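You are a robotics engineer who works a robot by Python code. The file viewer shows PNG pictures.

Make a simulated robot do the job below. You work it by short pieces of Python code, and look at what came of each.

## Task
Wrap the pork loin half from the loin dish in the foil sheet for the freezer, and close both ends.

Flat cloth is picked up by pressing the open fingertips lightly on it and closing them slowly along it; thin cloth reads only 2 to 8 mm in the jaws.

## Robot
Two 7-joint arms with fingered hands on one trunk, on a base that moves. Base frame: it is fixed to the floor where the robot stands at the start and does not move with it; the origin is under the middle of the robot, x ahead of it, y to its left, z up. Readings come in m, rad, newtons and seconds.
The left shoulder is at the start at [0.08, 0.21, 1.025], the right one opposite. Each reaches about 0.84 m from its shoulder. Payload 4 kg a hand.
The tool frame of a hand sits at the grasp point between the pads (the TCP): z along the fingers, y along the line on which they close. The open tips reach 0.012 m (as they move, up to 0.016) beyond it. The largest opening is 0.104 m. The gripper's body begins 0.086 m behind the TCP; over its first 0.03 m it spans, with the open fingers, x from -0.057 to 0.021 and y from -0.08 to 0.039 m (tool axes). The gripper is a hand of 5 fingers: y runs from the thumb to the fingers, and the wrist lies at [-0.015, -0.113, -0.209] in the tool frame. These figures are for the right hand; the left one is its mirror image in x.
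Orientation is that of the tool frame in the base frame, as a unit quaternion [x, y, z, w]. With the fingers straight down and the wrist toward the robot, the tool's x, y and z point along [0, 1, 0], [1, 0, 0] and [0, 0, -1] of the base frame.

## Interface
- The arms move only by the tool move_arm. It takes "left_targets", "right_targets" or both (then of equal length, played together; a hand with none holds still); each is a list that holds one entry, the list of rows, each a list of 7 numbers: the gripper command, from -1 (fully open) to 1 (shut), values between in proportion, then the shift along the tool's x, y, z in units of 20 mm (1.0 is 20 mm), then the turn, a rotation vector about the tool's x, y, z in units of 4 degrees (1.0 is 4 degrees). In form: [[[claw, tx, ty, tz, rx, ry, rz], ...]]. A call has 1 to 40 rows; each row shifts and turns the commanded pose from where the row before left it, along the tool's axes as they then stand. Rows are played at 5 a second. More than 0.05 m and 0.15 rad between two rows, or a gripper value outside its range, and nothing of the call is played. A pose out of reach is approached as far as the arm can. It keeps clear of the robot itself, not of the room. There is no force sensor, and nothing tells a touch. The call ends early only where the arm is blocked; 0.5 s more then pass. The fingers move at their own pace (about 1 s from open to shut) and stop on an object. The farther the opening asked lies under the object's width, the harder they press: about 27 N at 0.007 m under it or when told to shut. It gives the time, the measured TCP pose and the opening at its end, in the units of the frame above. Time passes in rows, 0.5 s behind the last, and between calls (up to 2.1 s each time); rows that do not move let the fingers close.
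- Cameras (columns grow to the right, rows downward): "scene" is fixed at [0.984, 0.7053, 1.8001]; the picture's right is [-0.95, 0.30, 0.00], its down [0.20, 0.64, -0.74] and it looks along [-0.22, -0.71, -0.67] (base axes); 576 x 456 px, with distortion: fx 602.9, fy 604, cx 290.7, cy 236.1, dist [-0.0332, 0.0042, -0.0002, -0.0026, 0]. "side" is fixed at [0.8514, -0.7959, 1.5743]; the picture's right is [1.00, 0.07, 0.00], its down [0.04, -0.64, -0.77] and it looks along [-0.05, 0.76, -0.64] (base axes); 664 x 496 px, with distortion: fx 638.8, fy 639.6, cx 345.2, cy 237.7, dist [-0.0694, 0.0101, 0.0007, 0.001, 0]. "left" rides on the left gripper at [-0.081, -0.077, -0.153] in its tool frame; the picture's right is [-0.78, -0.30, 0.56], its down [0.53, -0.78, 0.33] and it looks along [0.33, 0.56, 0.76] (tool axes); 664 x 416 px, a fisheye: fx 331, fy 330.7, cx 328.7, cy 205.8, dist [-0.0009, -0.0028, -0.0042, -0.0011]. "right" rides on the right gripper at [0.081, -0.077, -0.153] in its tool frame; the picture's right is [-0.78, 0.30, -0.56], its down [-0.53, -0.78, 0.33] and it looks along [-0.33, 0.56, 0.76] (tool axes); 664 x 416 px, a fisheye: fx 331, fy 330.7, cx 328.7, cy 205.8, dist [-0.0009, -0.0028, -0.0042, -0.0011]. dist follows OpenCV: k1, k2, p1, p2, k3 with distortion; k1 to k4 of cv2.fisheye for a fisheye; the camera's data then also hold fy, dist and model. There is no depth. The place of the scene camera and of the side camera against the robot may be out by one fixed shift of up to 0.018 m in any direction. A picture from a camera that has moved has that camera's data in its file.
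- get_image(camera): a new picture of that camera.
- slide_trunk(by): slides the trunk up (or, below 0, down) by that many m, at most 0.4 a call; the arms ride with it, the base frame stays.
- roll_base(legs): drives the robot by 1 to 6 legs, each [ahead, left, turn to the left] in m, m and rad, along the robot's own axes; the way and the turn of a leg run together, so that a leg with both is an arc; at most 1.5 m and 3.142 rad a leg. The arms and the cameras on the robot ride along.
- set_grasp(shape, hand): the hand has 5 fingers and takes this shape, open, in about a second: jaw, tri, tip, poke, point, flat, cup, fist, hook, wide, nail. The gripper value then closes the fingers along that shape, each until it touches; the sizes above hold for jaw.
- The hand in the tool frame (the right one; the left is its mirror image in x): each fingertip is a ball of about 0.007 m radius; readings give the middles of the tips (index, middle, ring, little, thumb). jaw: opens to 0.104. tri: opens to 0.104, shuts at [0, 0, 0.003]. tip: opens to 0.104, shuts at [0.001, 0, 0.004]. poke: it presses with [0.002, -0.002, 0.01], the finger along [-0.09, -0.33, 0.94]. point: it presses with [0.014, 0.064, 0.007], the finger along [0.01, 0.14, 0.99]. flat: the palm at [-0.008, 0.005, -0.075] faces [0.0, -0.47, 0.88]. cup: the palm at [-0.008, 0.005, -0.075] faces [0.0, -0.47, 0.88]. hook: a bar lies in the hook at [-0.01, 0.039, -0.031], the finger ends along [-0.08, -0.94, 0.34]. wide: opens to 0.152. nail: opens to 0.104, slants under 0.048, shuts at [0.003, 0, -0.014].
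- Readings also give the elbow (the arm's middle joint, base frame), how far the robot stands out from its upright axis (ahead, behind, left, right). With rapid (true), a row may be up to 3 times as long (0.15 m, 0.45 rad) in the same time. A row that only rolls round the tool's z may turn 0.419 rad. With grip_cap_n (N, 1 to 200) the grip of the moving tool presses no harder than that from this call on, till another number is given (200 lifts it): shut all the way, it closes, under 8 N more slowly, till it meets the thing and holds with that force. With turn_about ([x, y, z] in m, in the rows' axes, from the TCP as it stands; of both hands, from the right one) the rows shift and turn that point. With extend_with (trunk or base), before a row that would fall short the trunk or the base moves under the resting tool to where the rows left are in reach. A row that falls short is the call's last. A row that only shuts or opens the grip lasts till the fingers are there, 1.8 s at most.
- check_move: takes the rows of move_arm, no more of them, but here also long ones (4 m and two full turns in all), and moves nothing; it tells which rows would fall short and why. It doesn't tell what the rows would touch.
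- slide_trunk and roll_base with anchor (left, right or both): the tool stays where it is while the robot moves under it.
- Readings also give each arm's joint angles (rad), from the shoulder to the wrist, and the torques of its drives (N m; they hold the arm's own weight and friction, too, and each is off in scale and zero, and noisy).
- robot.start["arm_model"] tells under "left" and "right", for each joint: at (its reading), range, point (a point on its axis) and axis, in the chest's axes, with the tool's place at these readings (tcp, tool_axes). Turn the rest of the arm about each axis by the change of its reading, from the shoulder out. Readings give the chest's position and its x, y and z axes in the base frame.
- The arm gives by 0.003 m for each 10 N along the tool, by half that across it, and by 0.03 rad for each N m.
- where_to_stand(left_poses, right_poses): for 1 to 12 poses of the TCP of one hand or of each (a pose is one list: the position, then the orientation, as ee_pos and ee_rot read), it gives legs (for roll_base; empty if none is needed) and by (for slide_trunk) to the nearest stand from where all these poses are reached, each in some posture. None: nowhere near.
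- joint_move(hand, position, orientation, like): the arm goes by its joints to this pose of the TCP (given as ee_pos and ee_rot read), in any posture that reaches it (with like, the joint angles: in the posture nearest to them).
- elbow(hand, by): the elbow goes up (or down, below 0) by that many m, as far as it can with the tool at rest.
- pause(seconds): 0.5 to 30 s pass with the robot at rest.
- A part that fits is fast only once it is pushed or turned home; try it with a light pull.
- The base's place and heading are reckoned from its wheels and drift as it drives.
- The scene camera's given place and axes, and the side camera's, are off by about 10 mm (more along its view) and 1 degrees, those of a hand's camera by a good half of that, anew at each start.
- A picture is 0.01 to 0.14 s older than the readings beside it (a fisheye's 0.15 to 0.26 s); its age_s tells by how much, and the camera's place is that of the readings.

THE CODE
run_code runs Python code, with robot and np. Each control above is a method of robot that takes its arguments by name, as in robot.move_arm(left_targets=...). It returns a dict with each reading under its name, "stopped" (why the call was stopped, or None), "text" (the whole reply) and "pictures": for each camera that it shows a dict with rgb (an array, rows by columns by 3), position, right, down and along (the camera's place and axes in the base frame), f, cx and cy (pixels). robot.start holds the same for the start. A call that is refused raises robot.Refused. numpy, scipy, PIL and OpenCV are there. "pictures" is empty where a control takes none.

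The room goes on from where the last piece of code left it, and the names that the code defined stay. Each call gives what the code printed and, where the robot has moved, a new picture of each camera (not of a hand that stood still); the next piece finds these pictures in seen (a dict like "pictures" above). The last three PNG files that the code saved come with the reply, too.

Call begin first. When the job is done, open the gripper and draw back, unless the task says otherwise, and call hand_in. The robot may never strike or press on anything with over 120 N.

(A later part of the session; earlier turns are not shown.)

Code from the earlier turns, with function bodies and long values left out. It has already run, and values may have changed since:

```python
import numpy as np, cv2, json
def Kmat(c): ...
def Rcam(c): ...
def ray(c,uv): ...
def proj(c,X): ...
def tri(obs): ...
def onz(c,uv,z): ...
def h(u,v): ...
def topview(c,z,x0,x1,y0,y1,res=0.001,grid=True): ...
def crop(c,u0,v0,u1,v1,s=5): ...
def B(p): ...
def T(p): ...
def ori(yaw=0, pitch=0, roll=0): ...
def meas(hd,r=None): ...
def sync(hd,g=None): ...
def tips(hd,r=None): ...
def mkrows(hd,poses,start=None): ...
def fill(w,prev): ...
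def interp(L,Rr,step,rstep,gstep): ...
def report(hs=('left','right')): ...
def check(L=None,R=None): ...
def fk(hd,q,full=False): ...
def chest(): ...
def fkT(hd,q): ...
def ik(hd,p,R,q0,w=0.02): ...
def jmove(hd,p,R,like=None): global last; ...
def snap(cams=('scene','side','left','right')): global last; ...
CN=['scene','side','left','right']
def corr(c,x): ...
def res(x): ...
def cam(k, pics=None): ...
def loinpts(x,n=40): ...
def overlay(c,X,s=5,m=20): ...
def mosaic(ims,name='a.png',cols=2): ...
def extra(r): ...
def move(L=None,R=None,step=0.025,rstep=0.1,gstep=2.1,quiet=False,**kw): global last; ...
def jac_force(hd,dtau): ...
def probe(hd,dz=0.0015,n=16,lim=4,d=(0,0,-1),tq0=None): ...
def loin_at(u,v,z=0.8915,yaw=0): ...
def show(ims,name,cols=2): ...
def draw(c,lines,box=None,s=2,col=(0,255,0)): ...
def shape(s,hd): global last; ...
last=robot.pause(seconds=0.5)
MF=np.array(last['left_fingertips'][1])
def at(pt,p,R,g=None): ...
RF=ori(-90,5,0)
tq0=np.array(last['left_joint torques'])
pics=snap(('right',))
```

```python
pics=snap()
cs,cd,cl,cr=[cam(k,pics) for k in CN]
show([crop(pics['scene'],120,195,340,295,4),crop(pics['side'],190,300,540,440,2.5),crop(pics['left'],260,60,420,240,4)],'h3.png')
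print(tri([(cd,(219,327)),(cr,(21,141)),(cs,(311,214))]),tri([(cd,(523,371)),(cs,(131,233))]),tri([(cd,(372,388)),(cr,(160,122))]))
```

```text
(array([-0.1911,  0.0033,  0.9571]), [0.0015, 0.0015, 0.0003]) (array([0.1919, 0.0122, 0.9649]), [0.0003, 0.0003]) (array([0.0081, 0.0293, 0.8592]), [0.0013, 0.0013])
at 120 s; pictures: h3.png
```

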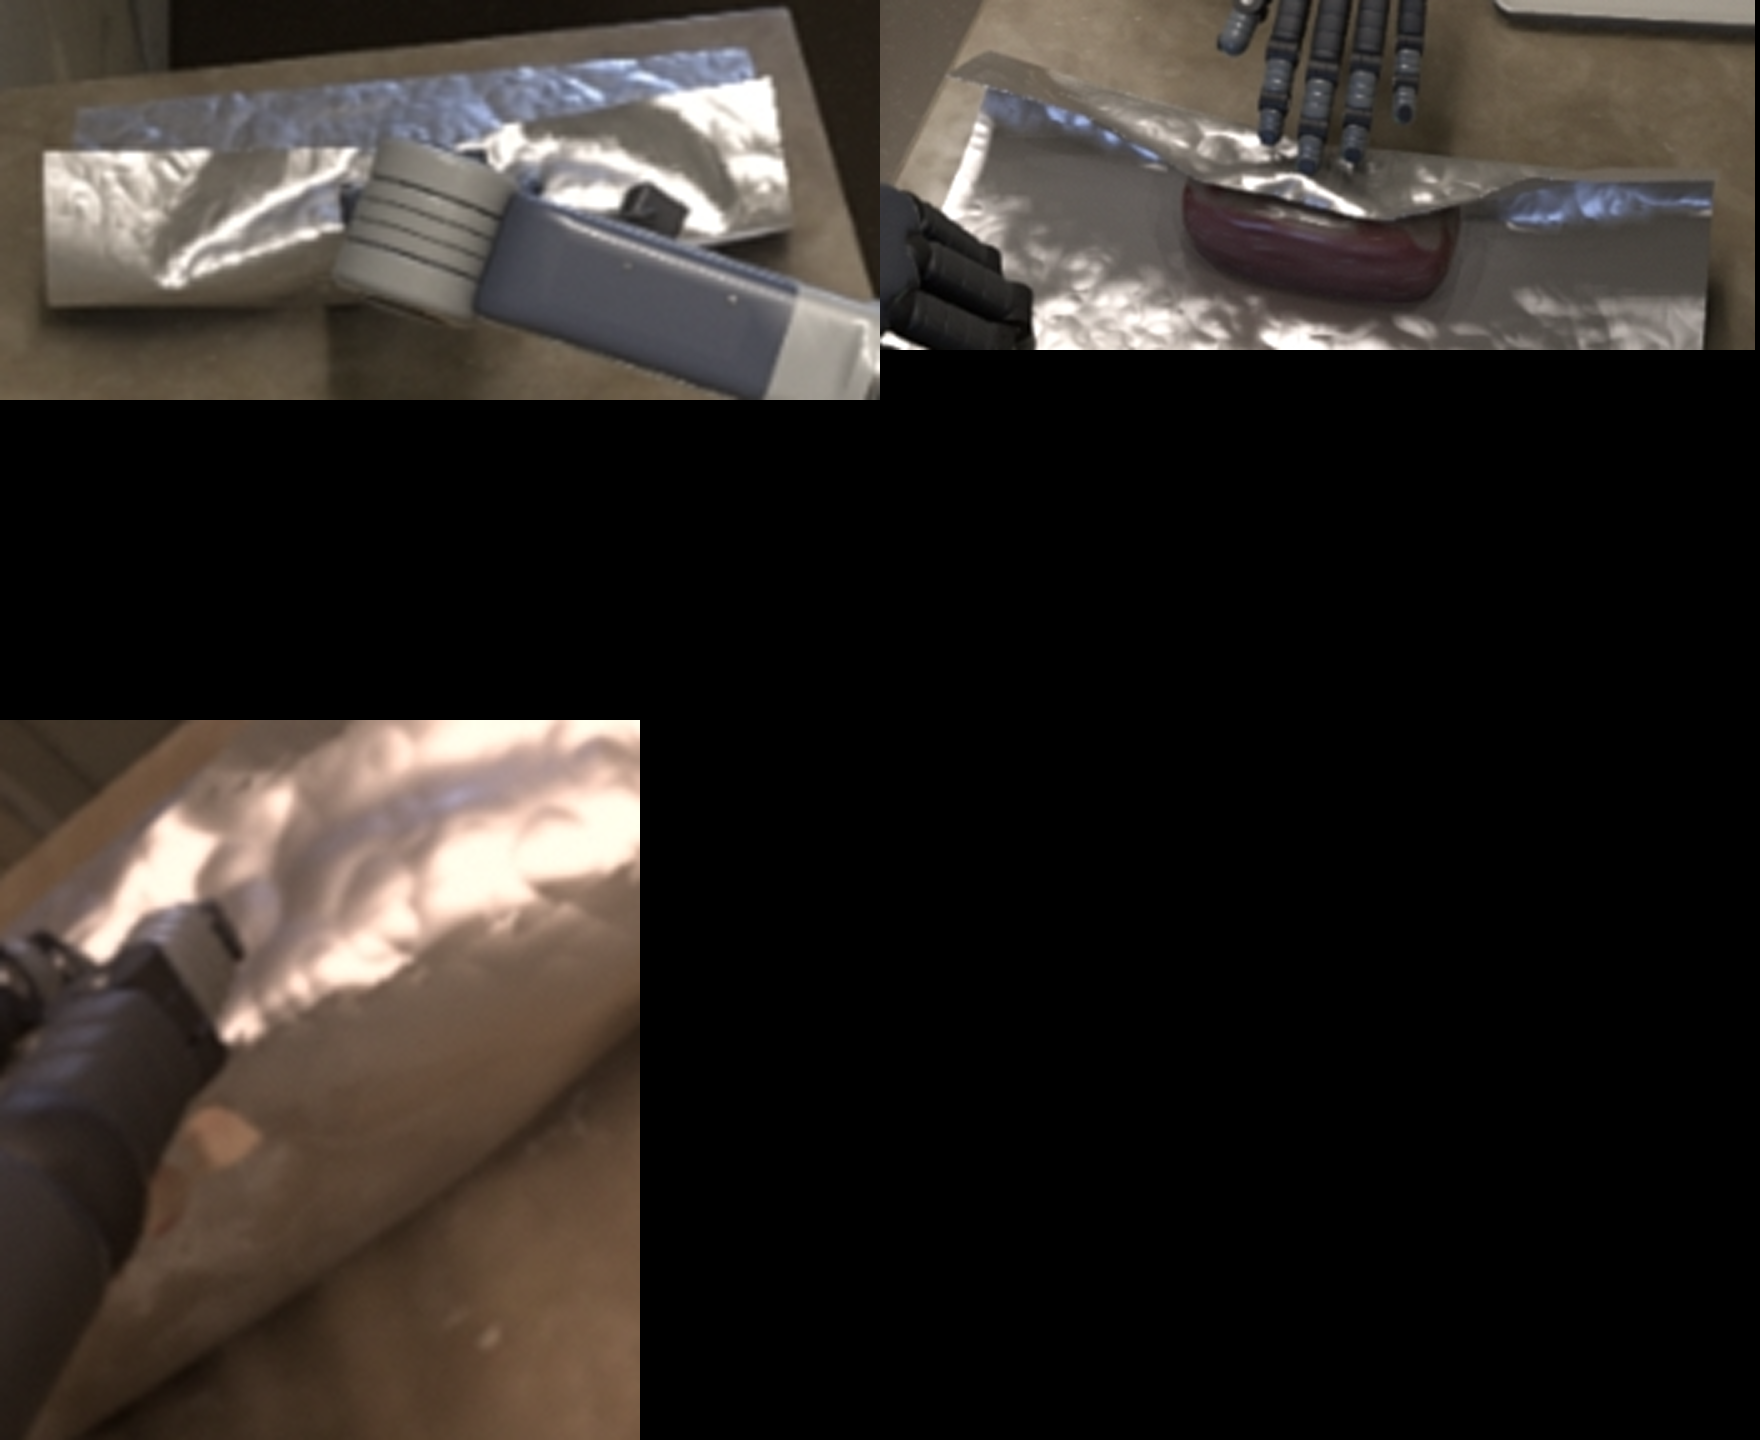

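```python
move(L=[at(MF,[-0.003,-0.005,0.923],RF),at(MF,[-0.003,-0.016,0.920],RF)],step=0.004)
print(tips('left')[1],jac_force('left',np.array(last['left_joint torques'])-tq0))
p1=snap(('right','side'))
move(L=[at(MF,[-0.003,-0.005,0.95],RF),at(MF,[-0.003,0.06,1.01],RF),at(MF,[-0.05,0.16,1.01],ori(-70,5))],step=0.015)
pics=snap()
show([crop(p1['right'],0,0,340,250,2.5),crop(p1['side'],190,300,540,440,2.5),crop(pics['right'],0,0,340,250,2.5),crop(pics['scene'],120,195,340,295,4)],'h4.png')
print('ok')
```

```text
left pos [-0.0141  0.087   0.894 ] err mm [-0.5 -1.1  2. ] rot err [-0.2  0.1  0.3] w 0.0961 q [0.562, 1.059, -1.086, 1.223, 1.564, -1.442, -1.082]
[-0.0028 -0.0169  0.9223] [-0.0853  0.6161  0.1158]
left pos [-0.0946  0.2547  0.9864] err mm [1.  0.6 4.4] rot err [-0.3 -0.  -0.1] w 0.0961 q [1.127, 1.066, -0.969, 1.648, 1.637, -1.669, -0.817]
ok
at 125 s; pictures: scene, left, side, h4.png
```

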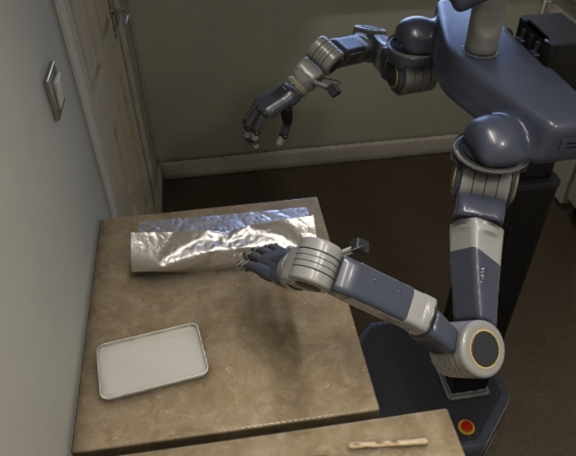

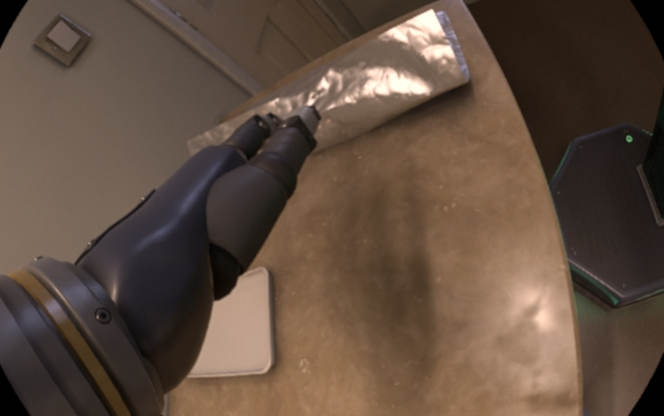

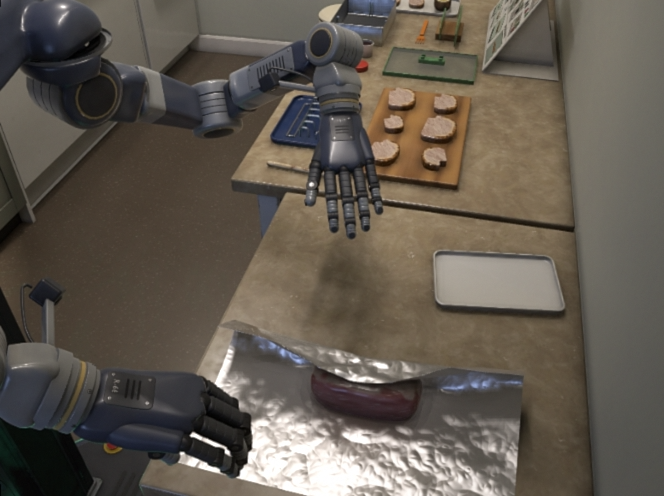

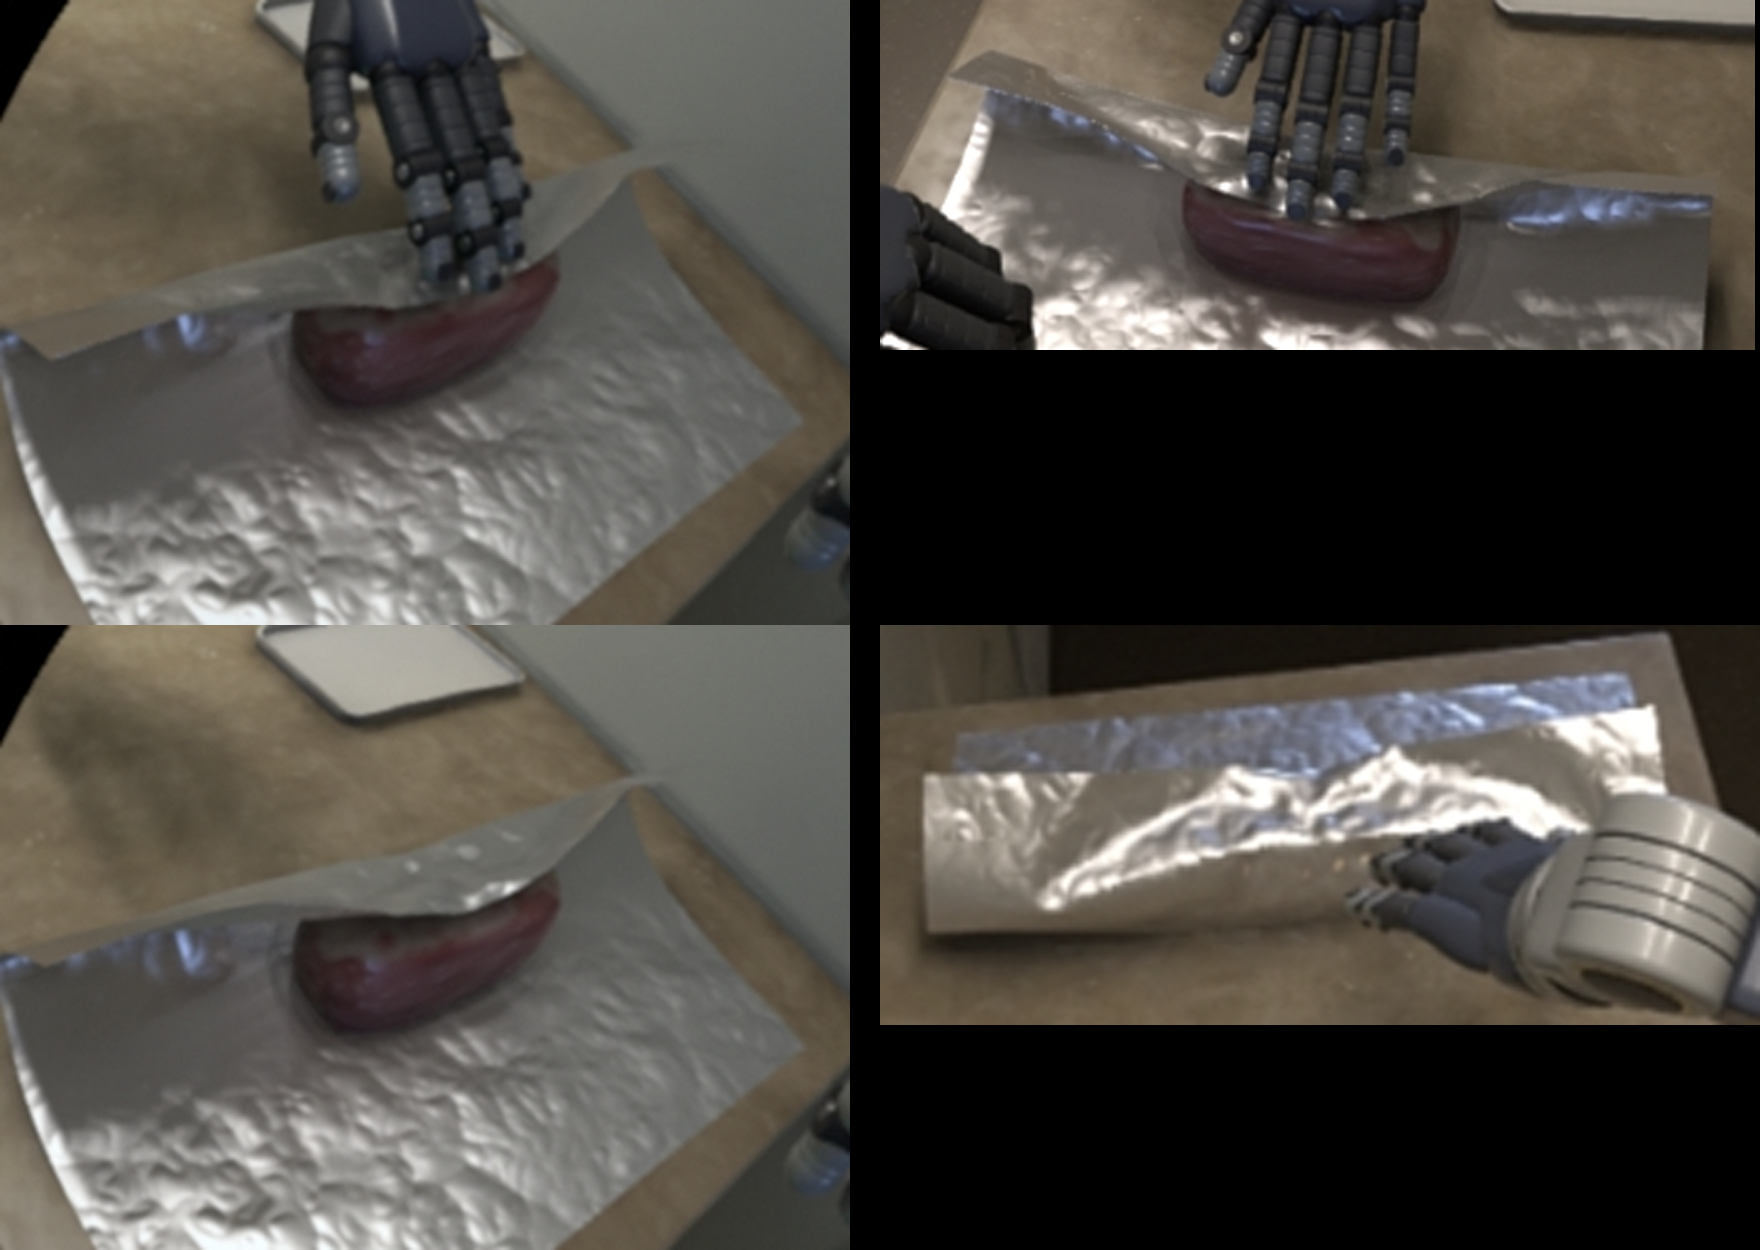

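```python
Rn=ori(-80,12,0); Rf=ori(-65,12,0)
move(L=[at(MF,[-0.14,0.06,1.0],Rn),at(MF,[-0.14,0.02,0.975],Rn)],step=0.02)
move(L=[at(MF,[-0.14,-0.015,0.94],Rn),at(MF,[-0.14,-0.03,0.90],Rn),at(MF,[-0.14,-0.03,0.885],Rn)],step=0.007)
p1=snap(('right','side','left'))
move(L=[at(MF,[-0.14,-0.01,0.96],Rn),at(MF,[-0.10,0.03,1.0],Rn)],step=0.015)
pics=snap()
show([crop(p1['right'],0,0,340,250,2.5),crop(p1['side'],190,300,540,440,2.5),crop(pics['right'],0,0,340,250,2.5),crop(pics['side'],190,300,540,440,2.5)],'h5.png')
print('ok')
```

```text
left pos [-0.1676  0.1163  0.9387] err mm [ 0.2 -0.2  4.1] rot err [ 0.   0.1 -0.1] w 0.0961 q [1.121, 0.756, -1.175, 1.988, 1.496, -1.541, -0.738]
left pos [-0.1689  0.0651  0.8487] err mm [-1.1 -1.4  4.1] rot err [ 0.   0.1 -0.1] w 0.0961 q [1.169, 0.52, -1.436, 1.906, 1.223, -1.381, -0.88]
left pos [-0.1294  0.1271  0.9631] err mm [-1.6  0.6  3.5] rot err [ 0.   0.1 -0.1] w 0.0961 q [0.995, 0.881, -1.056, 1.848, 1.576, -1.545, -0.74]
ok
at 134 s; pictures: scene, left, side, h5.png
```

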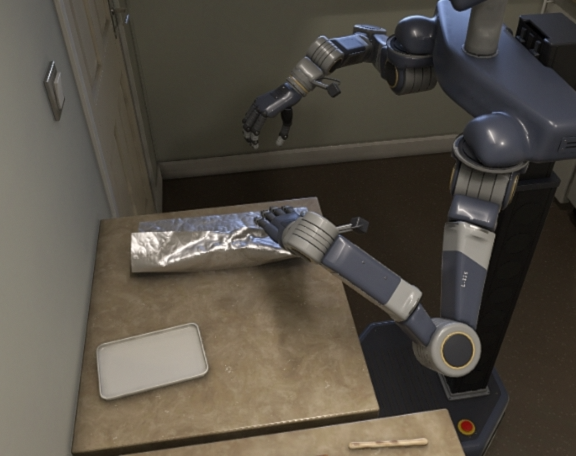

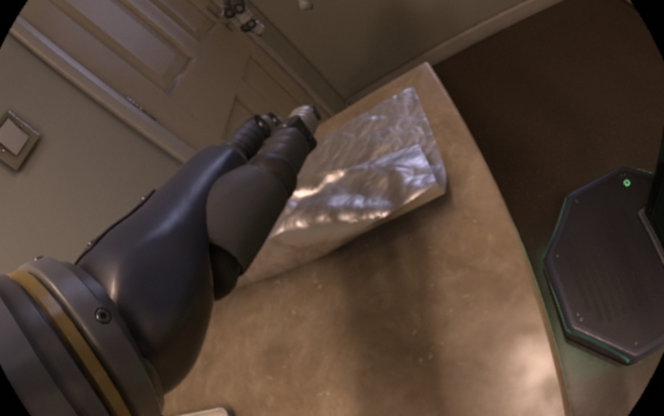

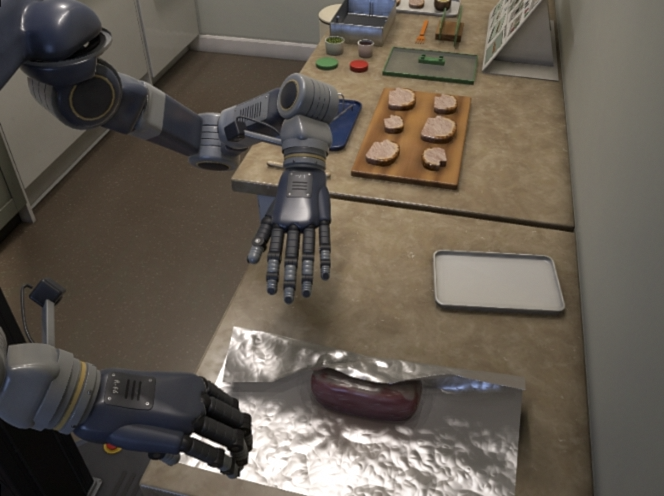

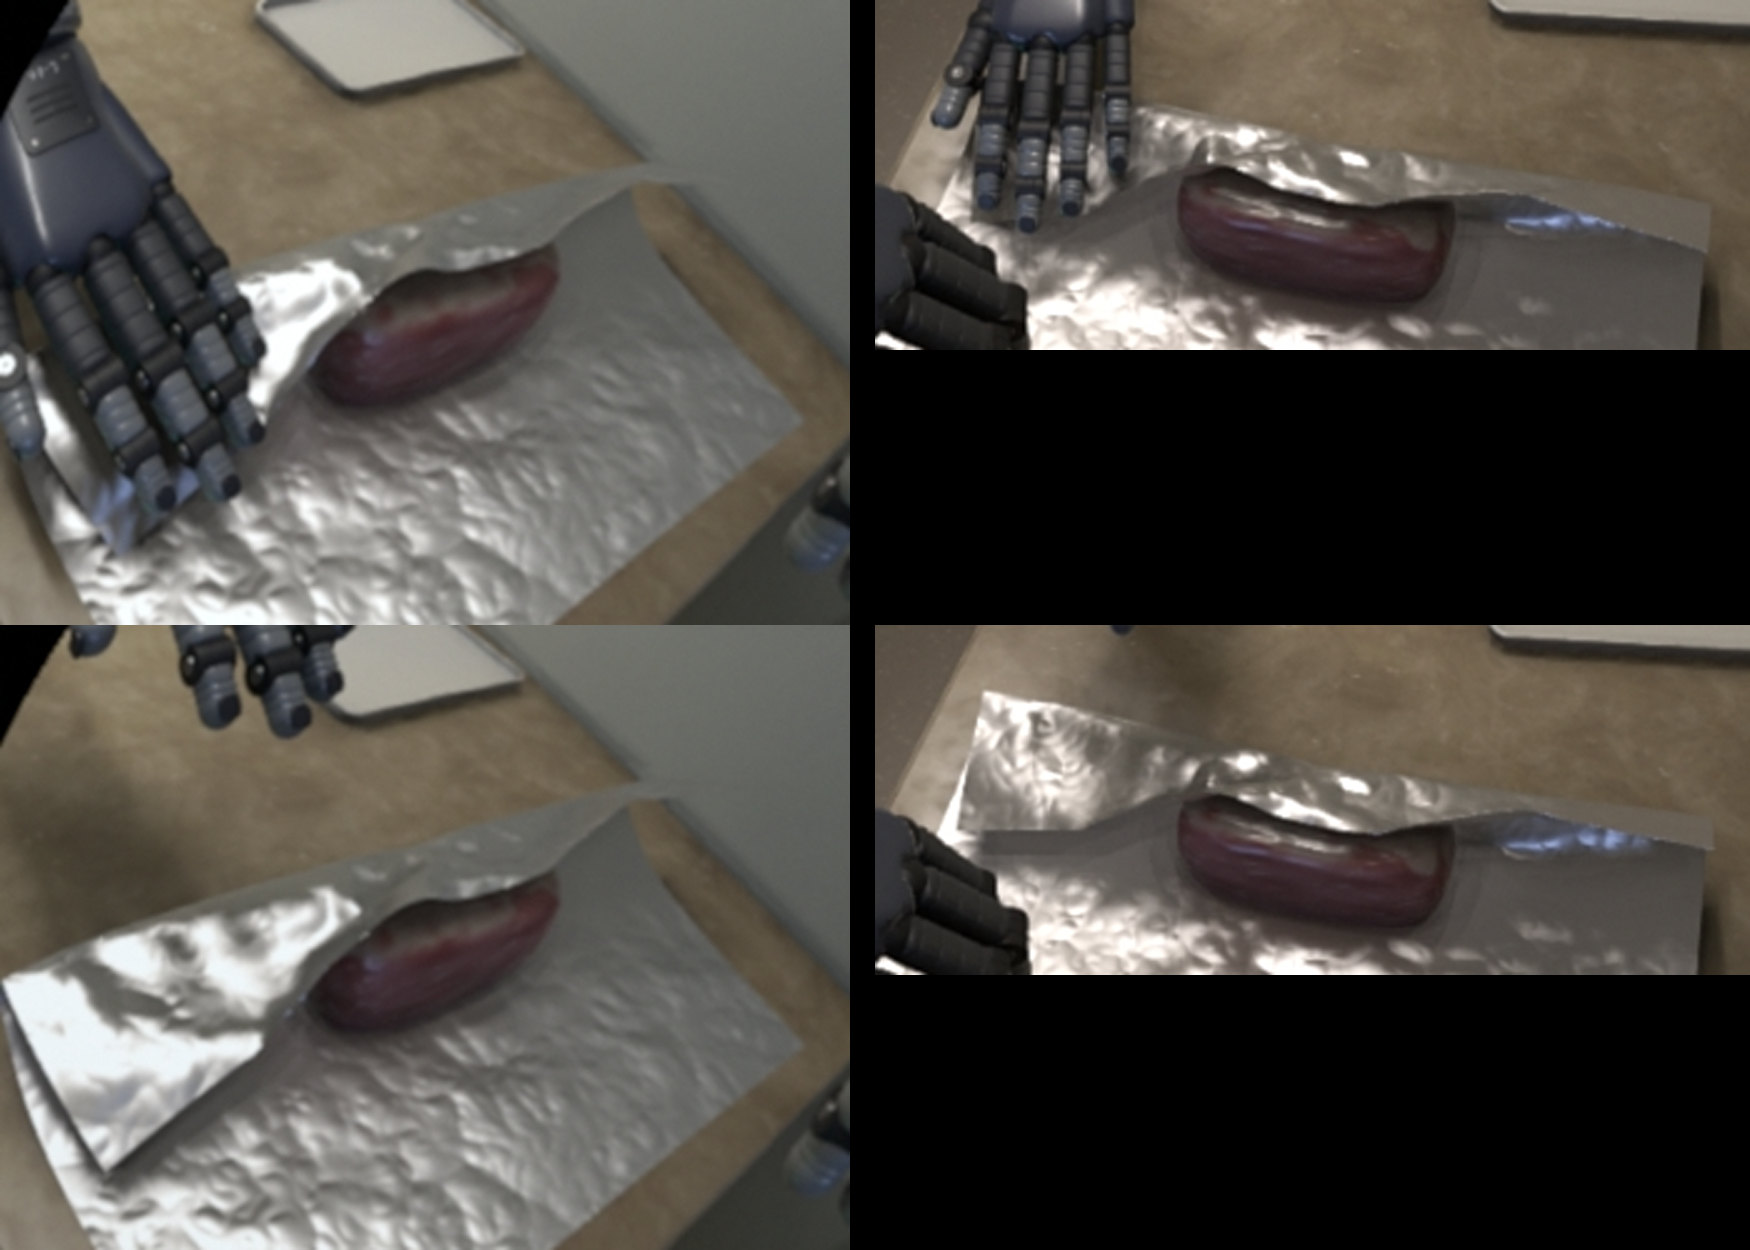

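```python
Rf=ori(-68,12,0)
check(L=[at(MF,[0.155,0.04,1.0],Rf),at(MF,[0.155,-0.03,0.89],Rf)])
move(L=[at(MF,[0.155,0.04,1.0],Rf),at(MF,[0.155,0.015,0.97],Rf)],step=0.02)
move(L=[at(MF,[0.155,-0.015,0.94],Rf),at(MF,[0.155,-0.03,0.90],Rf),at(MF,[0.155,-0.03,0.89],Rf)],step=0.007)
print(tips('left'))
p1=snap(('right','side','left'))
move(L=[at(MF,[0.155,-0.01,0.96],Rf),at(MF,[0.05,0.10,1.0],Rn)],step=0.015)
pics=snap()
show([crop(p1['right'],0,0,340,250,2.5),crop(p1['side'],190,300,540,440,2.5),crop(pics['right'],0,0,340,250,2.5),crop(pics['side'],190,300,540,440,2.5)],'h6.png')
print('ok')
```

```text
every row is in reach
left fingertips at the last pose, as now bent (base frame): [[0.961, -0.323, 0.898], [0.986, -0.329, 0.894], [1.004, -0.314, 0.897], [1.021, -0.286, 0.905], [0.924, -0.287, 0.911]]
left pos [0.106  0.1038 0.9318] err mm [-1.8  0.2  2.2] rot err [-0.1 -0.   0.1] w 0.0961 q [0.426, 1.178, -0.918, 0.866, 1.548, -1.25, -1.005]
left pos [0.1069 0.0575 0.853 ] err mm [-0.9 -1.1  3.4] rot err [-0.1 -0.   0.1] w 0.0961 q [0.318, 1.073, -0.953, 0.775, 1.529, -1.091, -1.08]
[[ 0.1298 -0.0292  0.8984]
 [ 0.1543 -0.0309  0.8937]
 [ 0.1702 -0.0135  0.8974]
 [ 0.1833  0.0167  0.9051]
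 [ 0.0866  0.0014  0.9104]]
left pos [0.0228 0.1948 0.965 ] err mm [ 0.6 -1.7  5.4] rot err [-0.2  0.1 -0. ] w 0.0961 q [0.707, 1.15, -0.895, 1.089, 1.665, -1.576, -1.143]
ok
at 145 s; pictures: scene, left, side, h6.png
```

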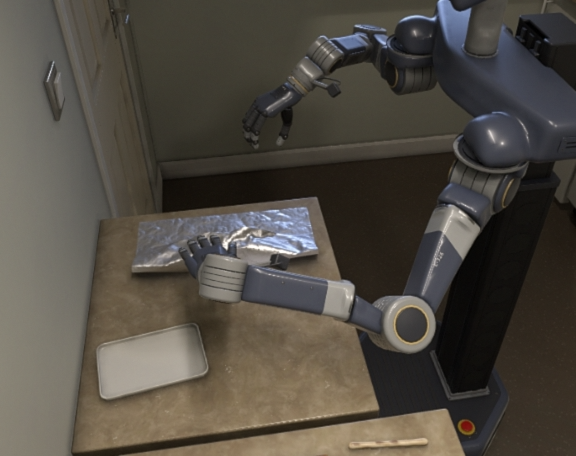

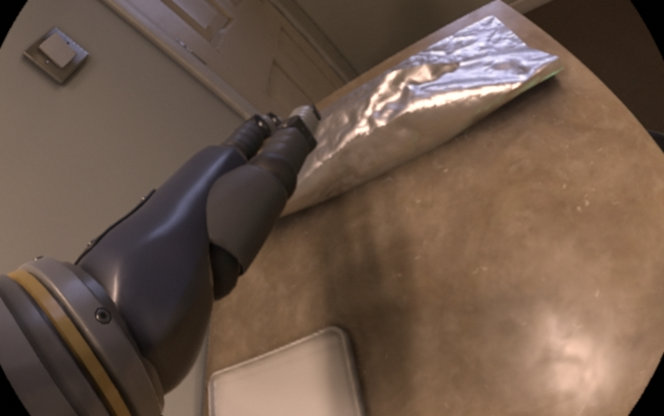

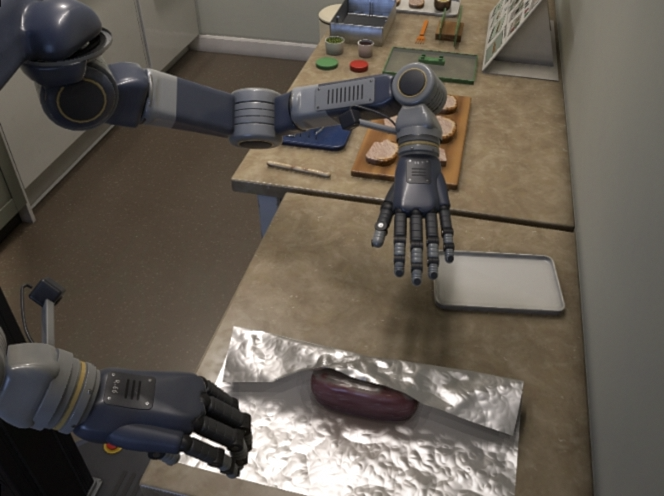

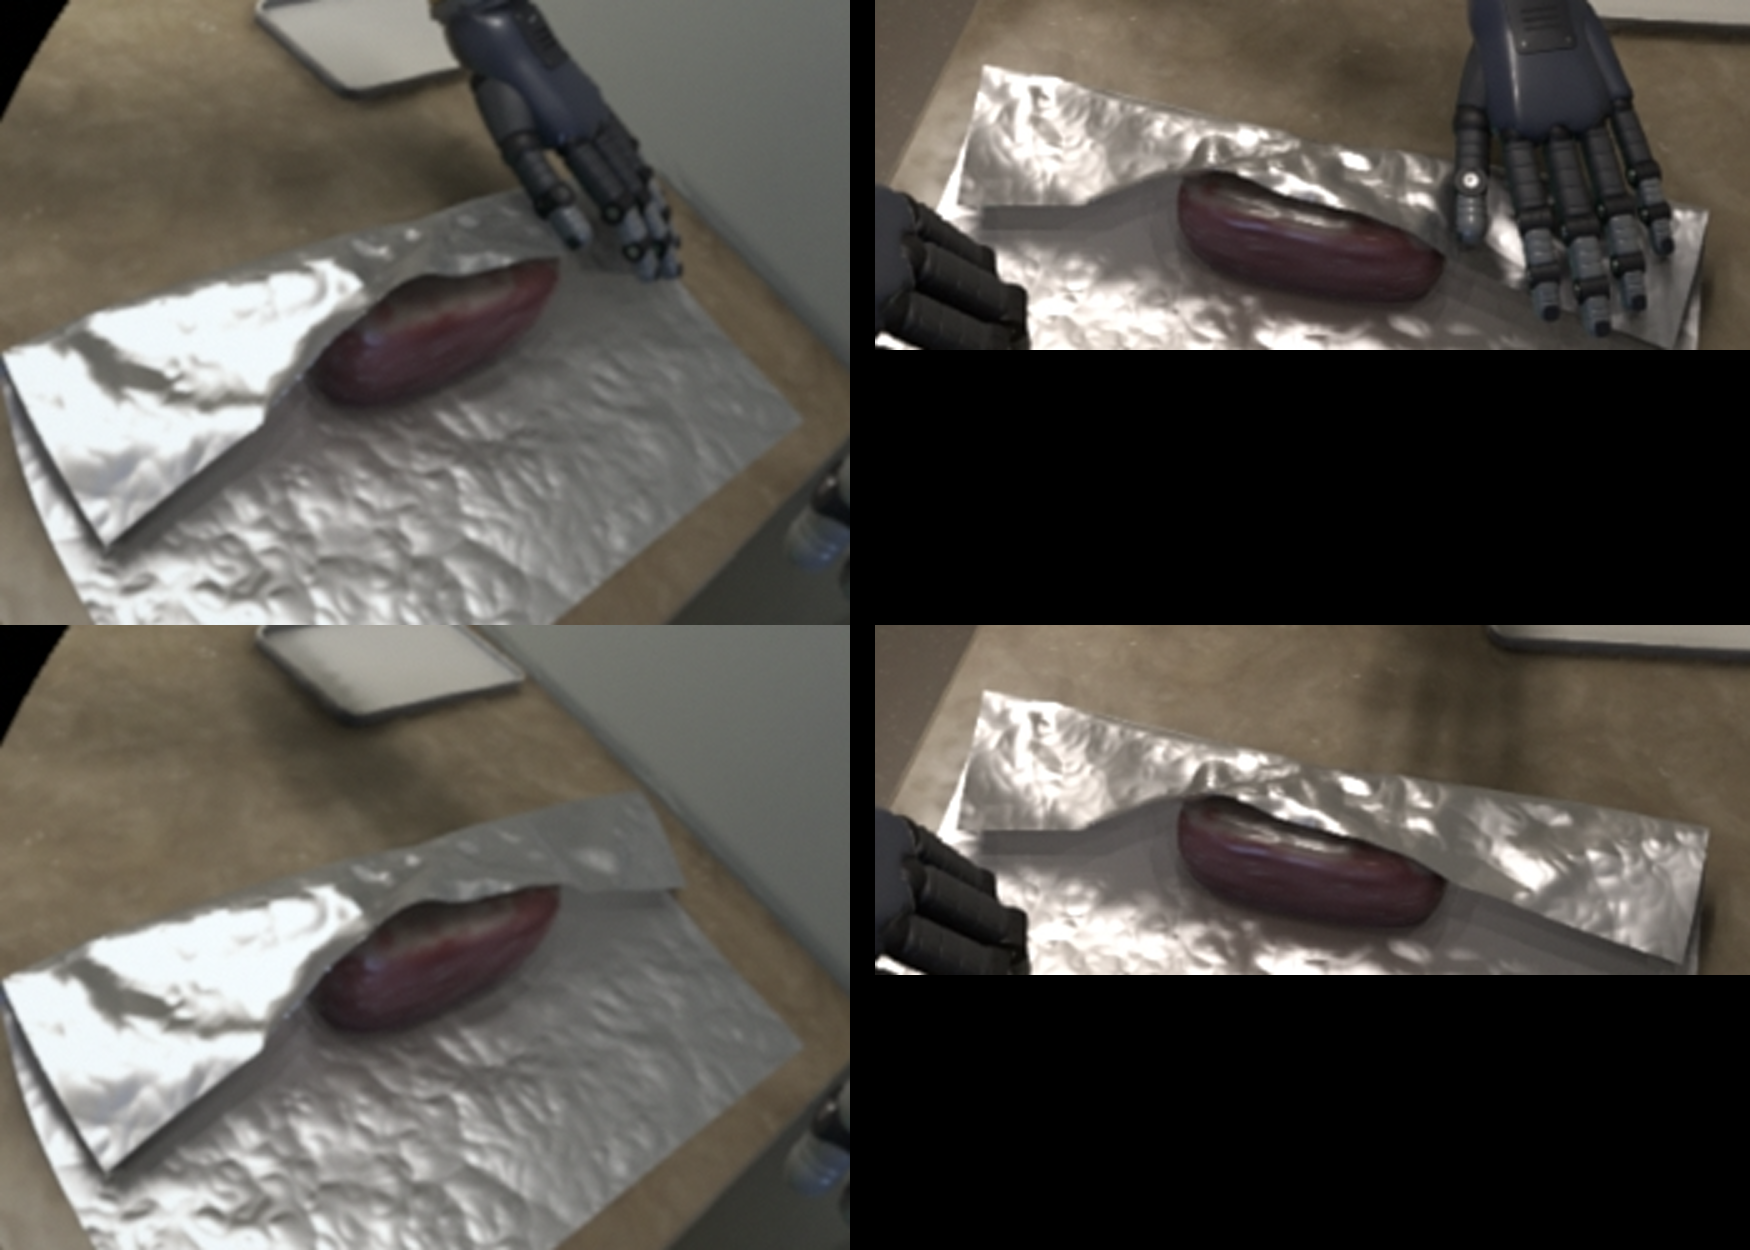

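```python
move(L=[at(MF,[-0.045,0.05,0.97],RF),at(MF,[-0.045,0.04,0.94],RF)],step=0.02)
tq0=np.array(last['left_joint torques'])
move(L=[at(MF,[-0.045,0.03,0.924],RF),at(MF,[-0.045,0.0,0.922],RF),at(MF,[-0.045,-0.014,0.919],RF)],step=0.004)
print(tips('left')[1],jac_force('left',np.array(last['left_joint torques'])-tq0))
move(L=[at(MF,[-0.045,-0.005,0.96],RF),at(MF,[-0.12,0.10,0.99],ori(-50,5))],step=0.015)
pics=snap()
show([crop(pics['right'],0,0,340,250,2.5),crop(pics['side'],190,300,540,496,2.5),crop(pics['scene'],120,195,340,295,4),crop(pics['left'],260,0,600,250,2.5)],'h7.png')
print('ok')
```

```text
left pos [-0.0569  0.1441  0.9148] err mm [-1.3  0.1  2.8] rot err [-0.2  0.3 -0. ] w 0.0961 q [0.761, 1.011, -1.052, 1.415, 1.569, -1.587, -1.066]
left pos [-0.0571  0.0889  0.894 ] err mm [-1.5 -1.2  3. ] rot err [-0.2  0.3 -0. ] w 0.0961 q [0.661, 0.967, -1.094, 1.426, 1.504, -1.478, -0.998]
[-0.0464 -0.0151  0.9223] [0.2325 0.4476 0.4628]
left pos [-0.1966  0.1731  0.9662] err mm [-1.6  0.2  4.2] rot err [-0.1  0.  -0.3] w 0.0961 q [1.346, 0.756, -1.136, 2.304, 1.278, -1.637, -0.229]
ok
at 153 s; pictures: scene, left, side, h7.png
```

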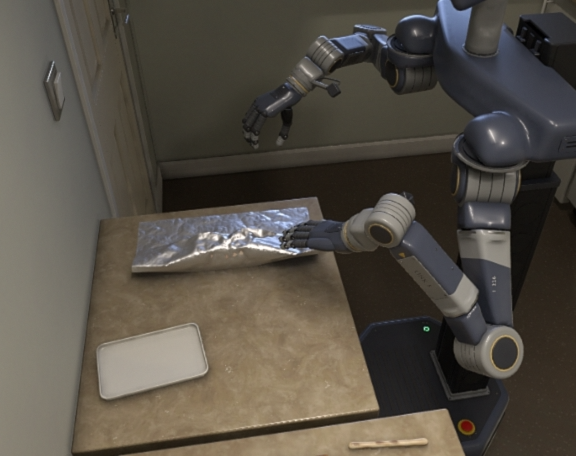

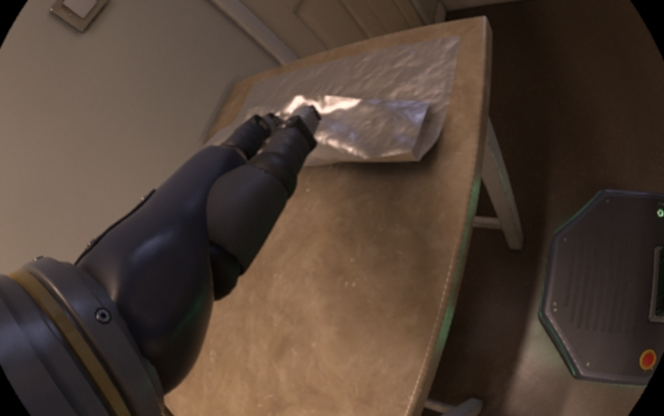

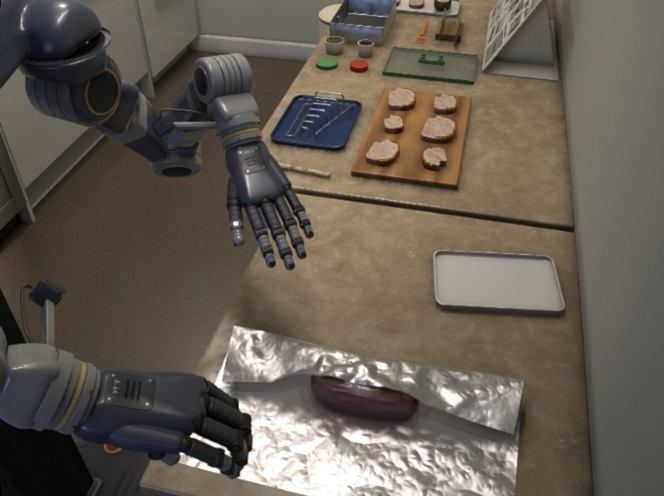

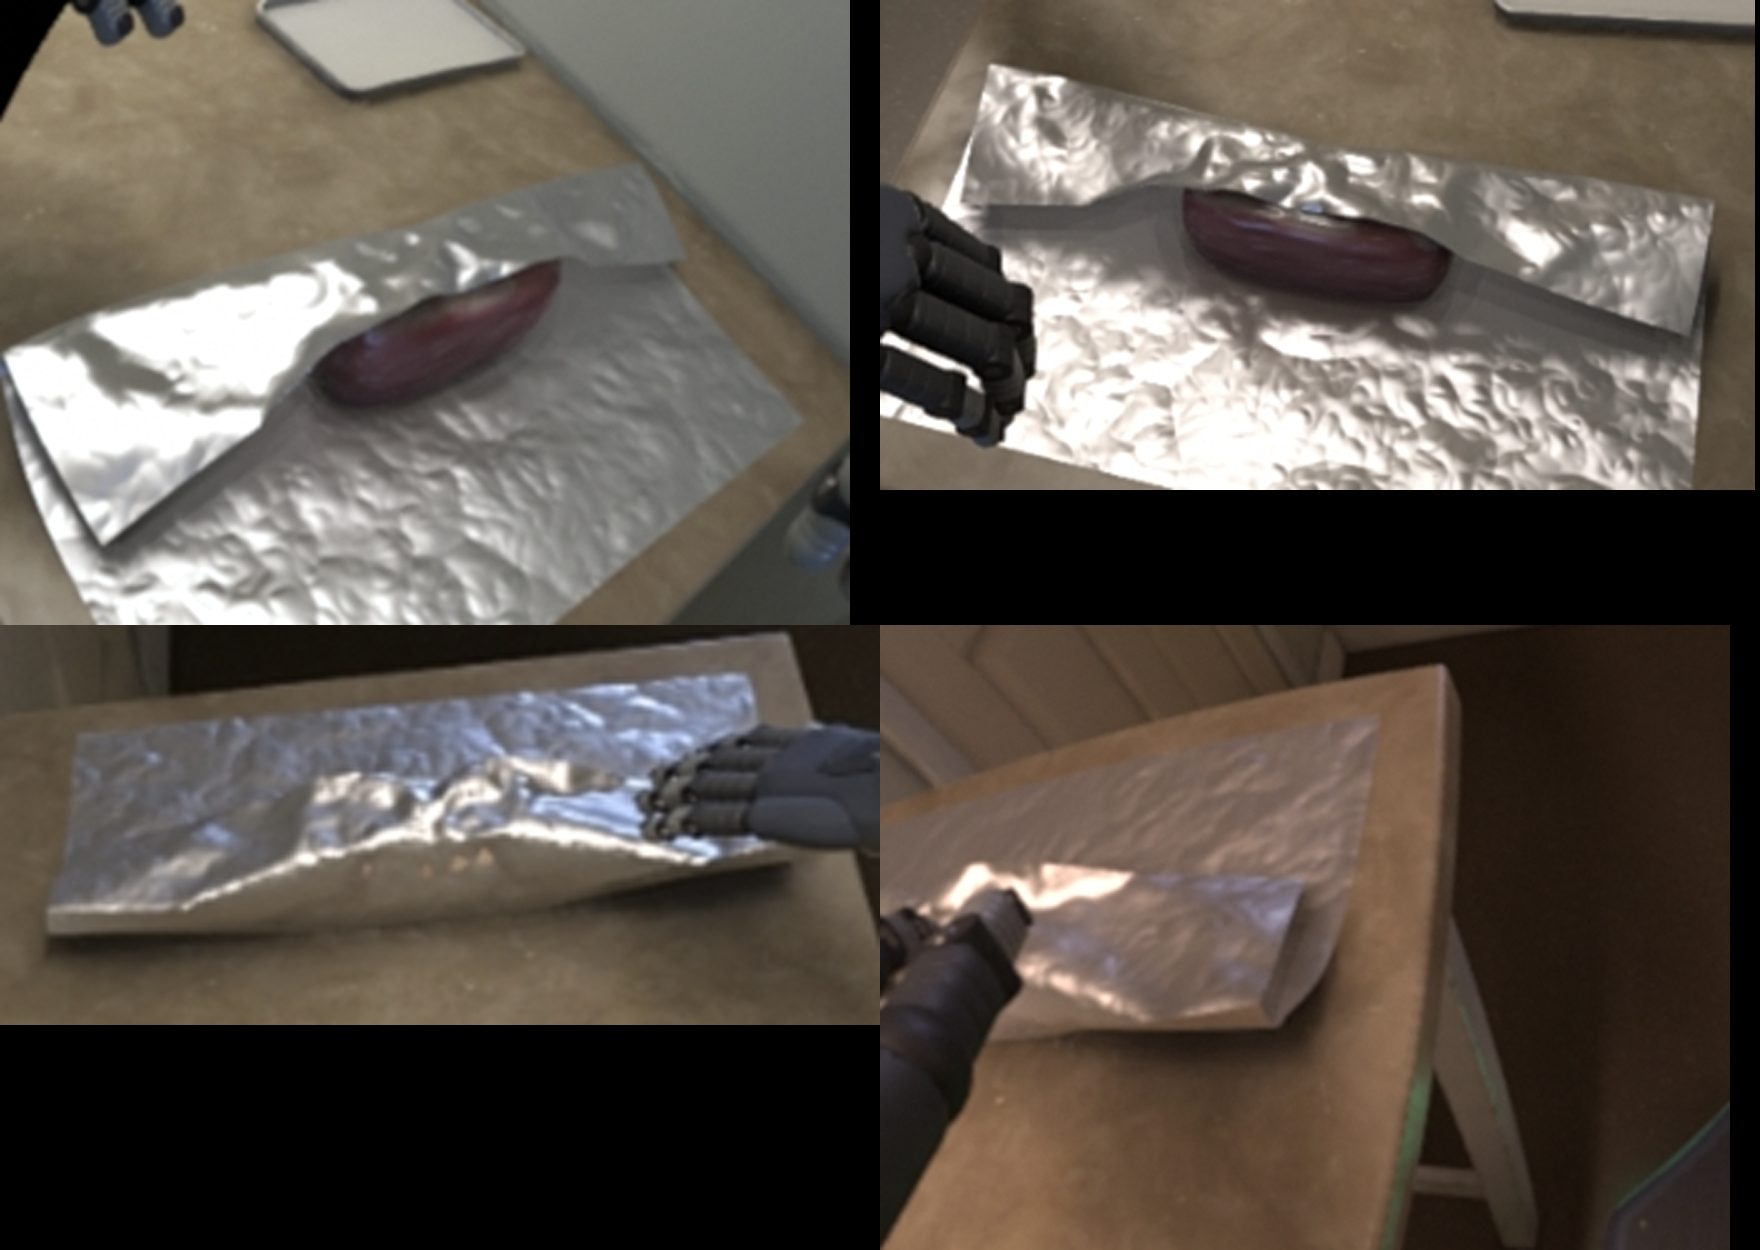

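```python
cs,cd,cl,cr=[cam(k,pics) for k in CN]
print('table NR',onz(cs,(316.6,197),0.86),onz(cl,(485,16),0.86),'table FR',onz(cs,(101,219.5),0.86))
print('flap near corner',tri([(cd,(223,382)),(cl,(428,102)),(cr,(42,218))]),'far',tri([(cd,(514,435)),(cr,(274,104))]))
RD=ori(0,0.5,0)
move(L=[at(MF,[-0.05,0.16,0.99],ori(-70,5))],R=[([0.0,-0.12,0.97],RD,-0.8),([0.0,-0.085,0.93],RD),([0.0,-0.085,0.882],RD)],step=0.02)
print(tips('right'))
probe('right',dz=0.0015,n=12,lim=6)
```

```text
table NR [-0.2389 -0.1736  0.86  ] [-0.2416 -0.1707  0.86  ] table FR [ 0.289  -0.1723  0.86  ]
flap near corner (array([-0.1877, -0.0201,  0.8757]), [0.0002, 0.0016, 0.0014]) far (array([ 0.1966, -0.0219,  0.8823]), [0.0001, 0.0001])
left pos [-0.0979  0.253   0.9643] err mm [-2.4 -1.2  2.3] rot err [-0.2  0.2 -0. ] w 0.0961 q [1.14, 1.005, -0.986, 1.662, 1.587, -1.665, -0.843]
right pos [-0.0001 -0.0831  0.8811] err mm [-0.1  1.9 -0.9] rot err [0.1 0.1 0.2] w 0.0953 q [0.553, 1.288, -1.607, 1.679, 0.679, -1.302, 1.216]
[[ 0.0545 -0.0763  0.8773]
 [ 0.054  -0.0934  0.8774]
 [ 0.0537 -0.111   0.8812]
 [ 0.0531 -0.1257  0.8984]
 [-0.0556 -0.0829  0.8781]]
[ 0.     -0.085   0.8805] dev [-0.2  1.4  0.4] tipz [0.8771 0.8772 0.881  0.8982 0.8779] F [-0. -0. -0.]
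[ 0.    -0.085  0.879] dev [0.6 1.5 1. ] tipz [0.8762 0.8763 0.8801 0.8973 0.877 ] F [ 0.  -0.1 -0.6]
[ 0.     -0.085   0.8775] dev [ 0.2  2.1 -0.9] tipz [0.8728 0.8729 0.8767 0.8939 0.8736] F [ 0.  -0.8 -0.2]
[ 0.    -0.085  0.876] dev [-1.3  3.  -0.6] tipz [0.8716 0.8717 0.8755 0.8927 0.8724] F [ 1.5  0.4 -0.8]
[ 0.     -0.085   0.8745] dev [1.1 1.5 0.5] tipz [0.8712 0.8713 0.8751 0.8923 0.872 ] F [ 2.5  1.1 -2.5]
[ 0.    -0.085  0.873] dev [0.2 1.2 1.4] tipz [0.8707 0.8708 0.8747 0.8918 0.8713] F [ 0.7 -0.3 -0.7]
[ 0.     -0.085   0.8715] dev [1.1 0.9 0.8] tipz [0.8686 0.8687 0.8726 0.8897 0.8692] F [ 1.4  0.5 -0.2]
[ 0.    -0.085  0.87 ] dev [0.6 1.4 0.5] tipz [0.8668 0.868  0.8708 0.8879 0.8667] F [-0.3 -0.8  1.5]
[ 0.     -0.085   0.8685] dev [0.4 1.1 2.2] tipz [0.867  0.8671 0.871  0.8881 0.8667] F [1.7 0.8 3.1]
[ 0.    -0.085  0.867] dev [0.5 1.1 3.6] tipz [0.8672 0.8673 0.8711 0.8883 0.8663] F [0.3 0.1 7.6]
at 163 s; pictures: scene, right, left, side
```

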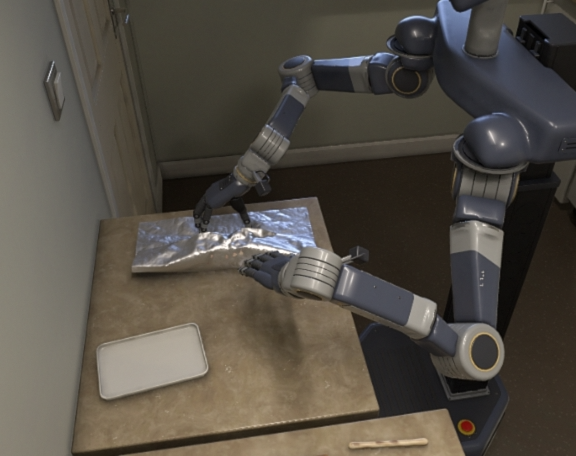

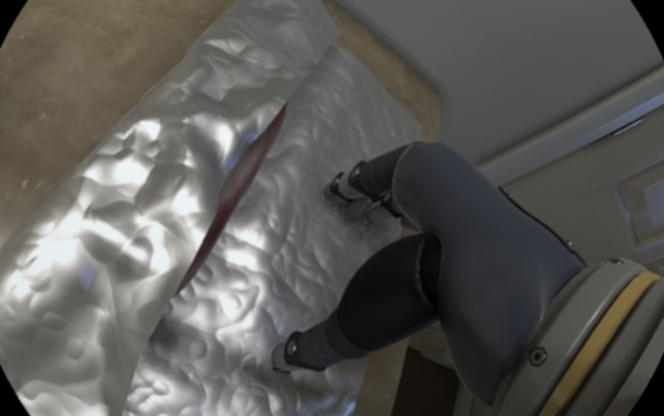

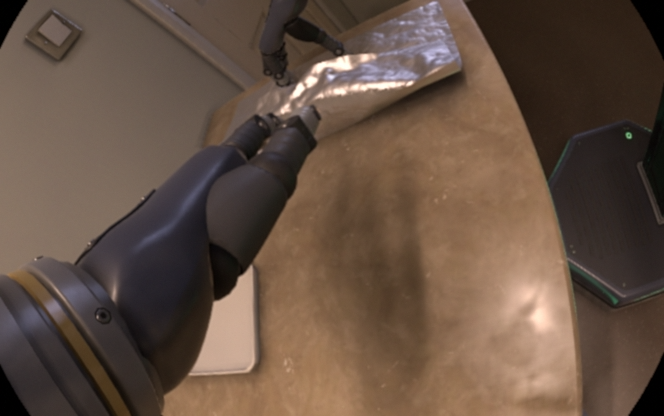

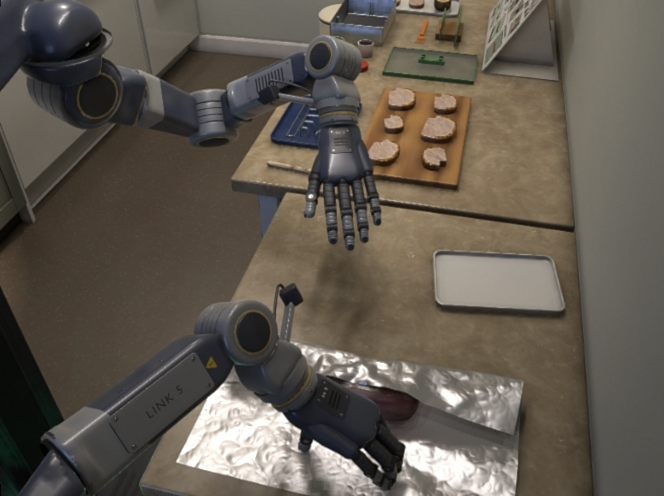

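```python
tq0=np.array(last['right_joint torques'])
move(R=[([0.0,-0.105,0.8675],RD)],step=0.004)
print(jac_force('right',np.array(last['right_joint torques'])-tq0))
```

```text
right pos [ 0.0003 -0.1007  0.8717] err mm [0.3 4.3 4.2] rot err [ 0.2 -0.3  0.4] w 0.0953 q [0.618, 1.267, -1.641, 1.691, 0.653, -1.251, 1.196]
[ 0.5811  3.12   -1.3284]
at 165 s; pictures: scene, right, side
```

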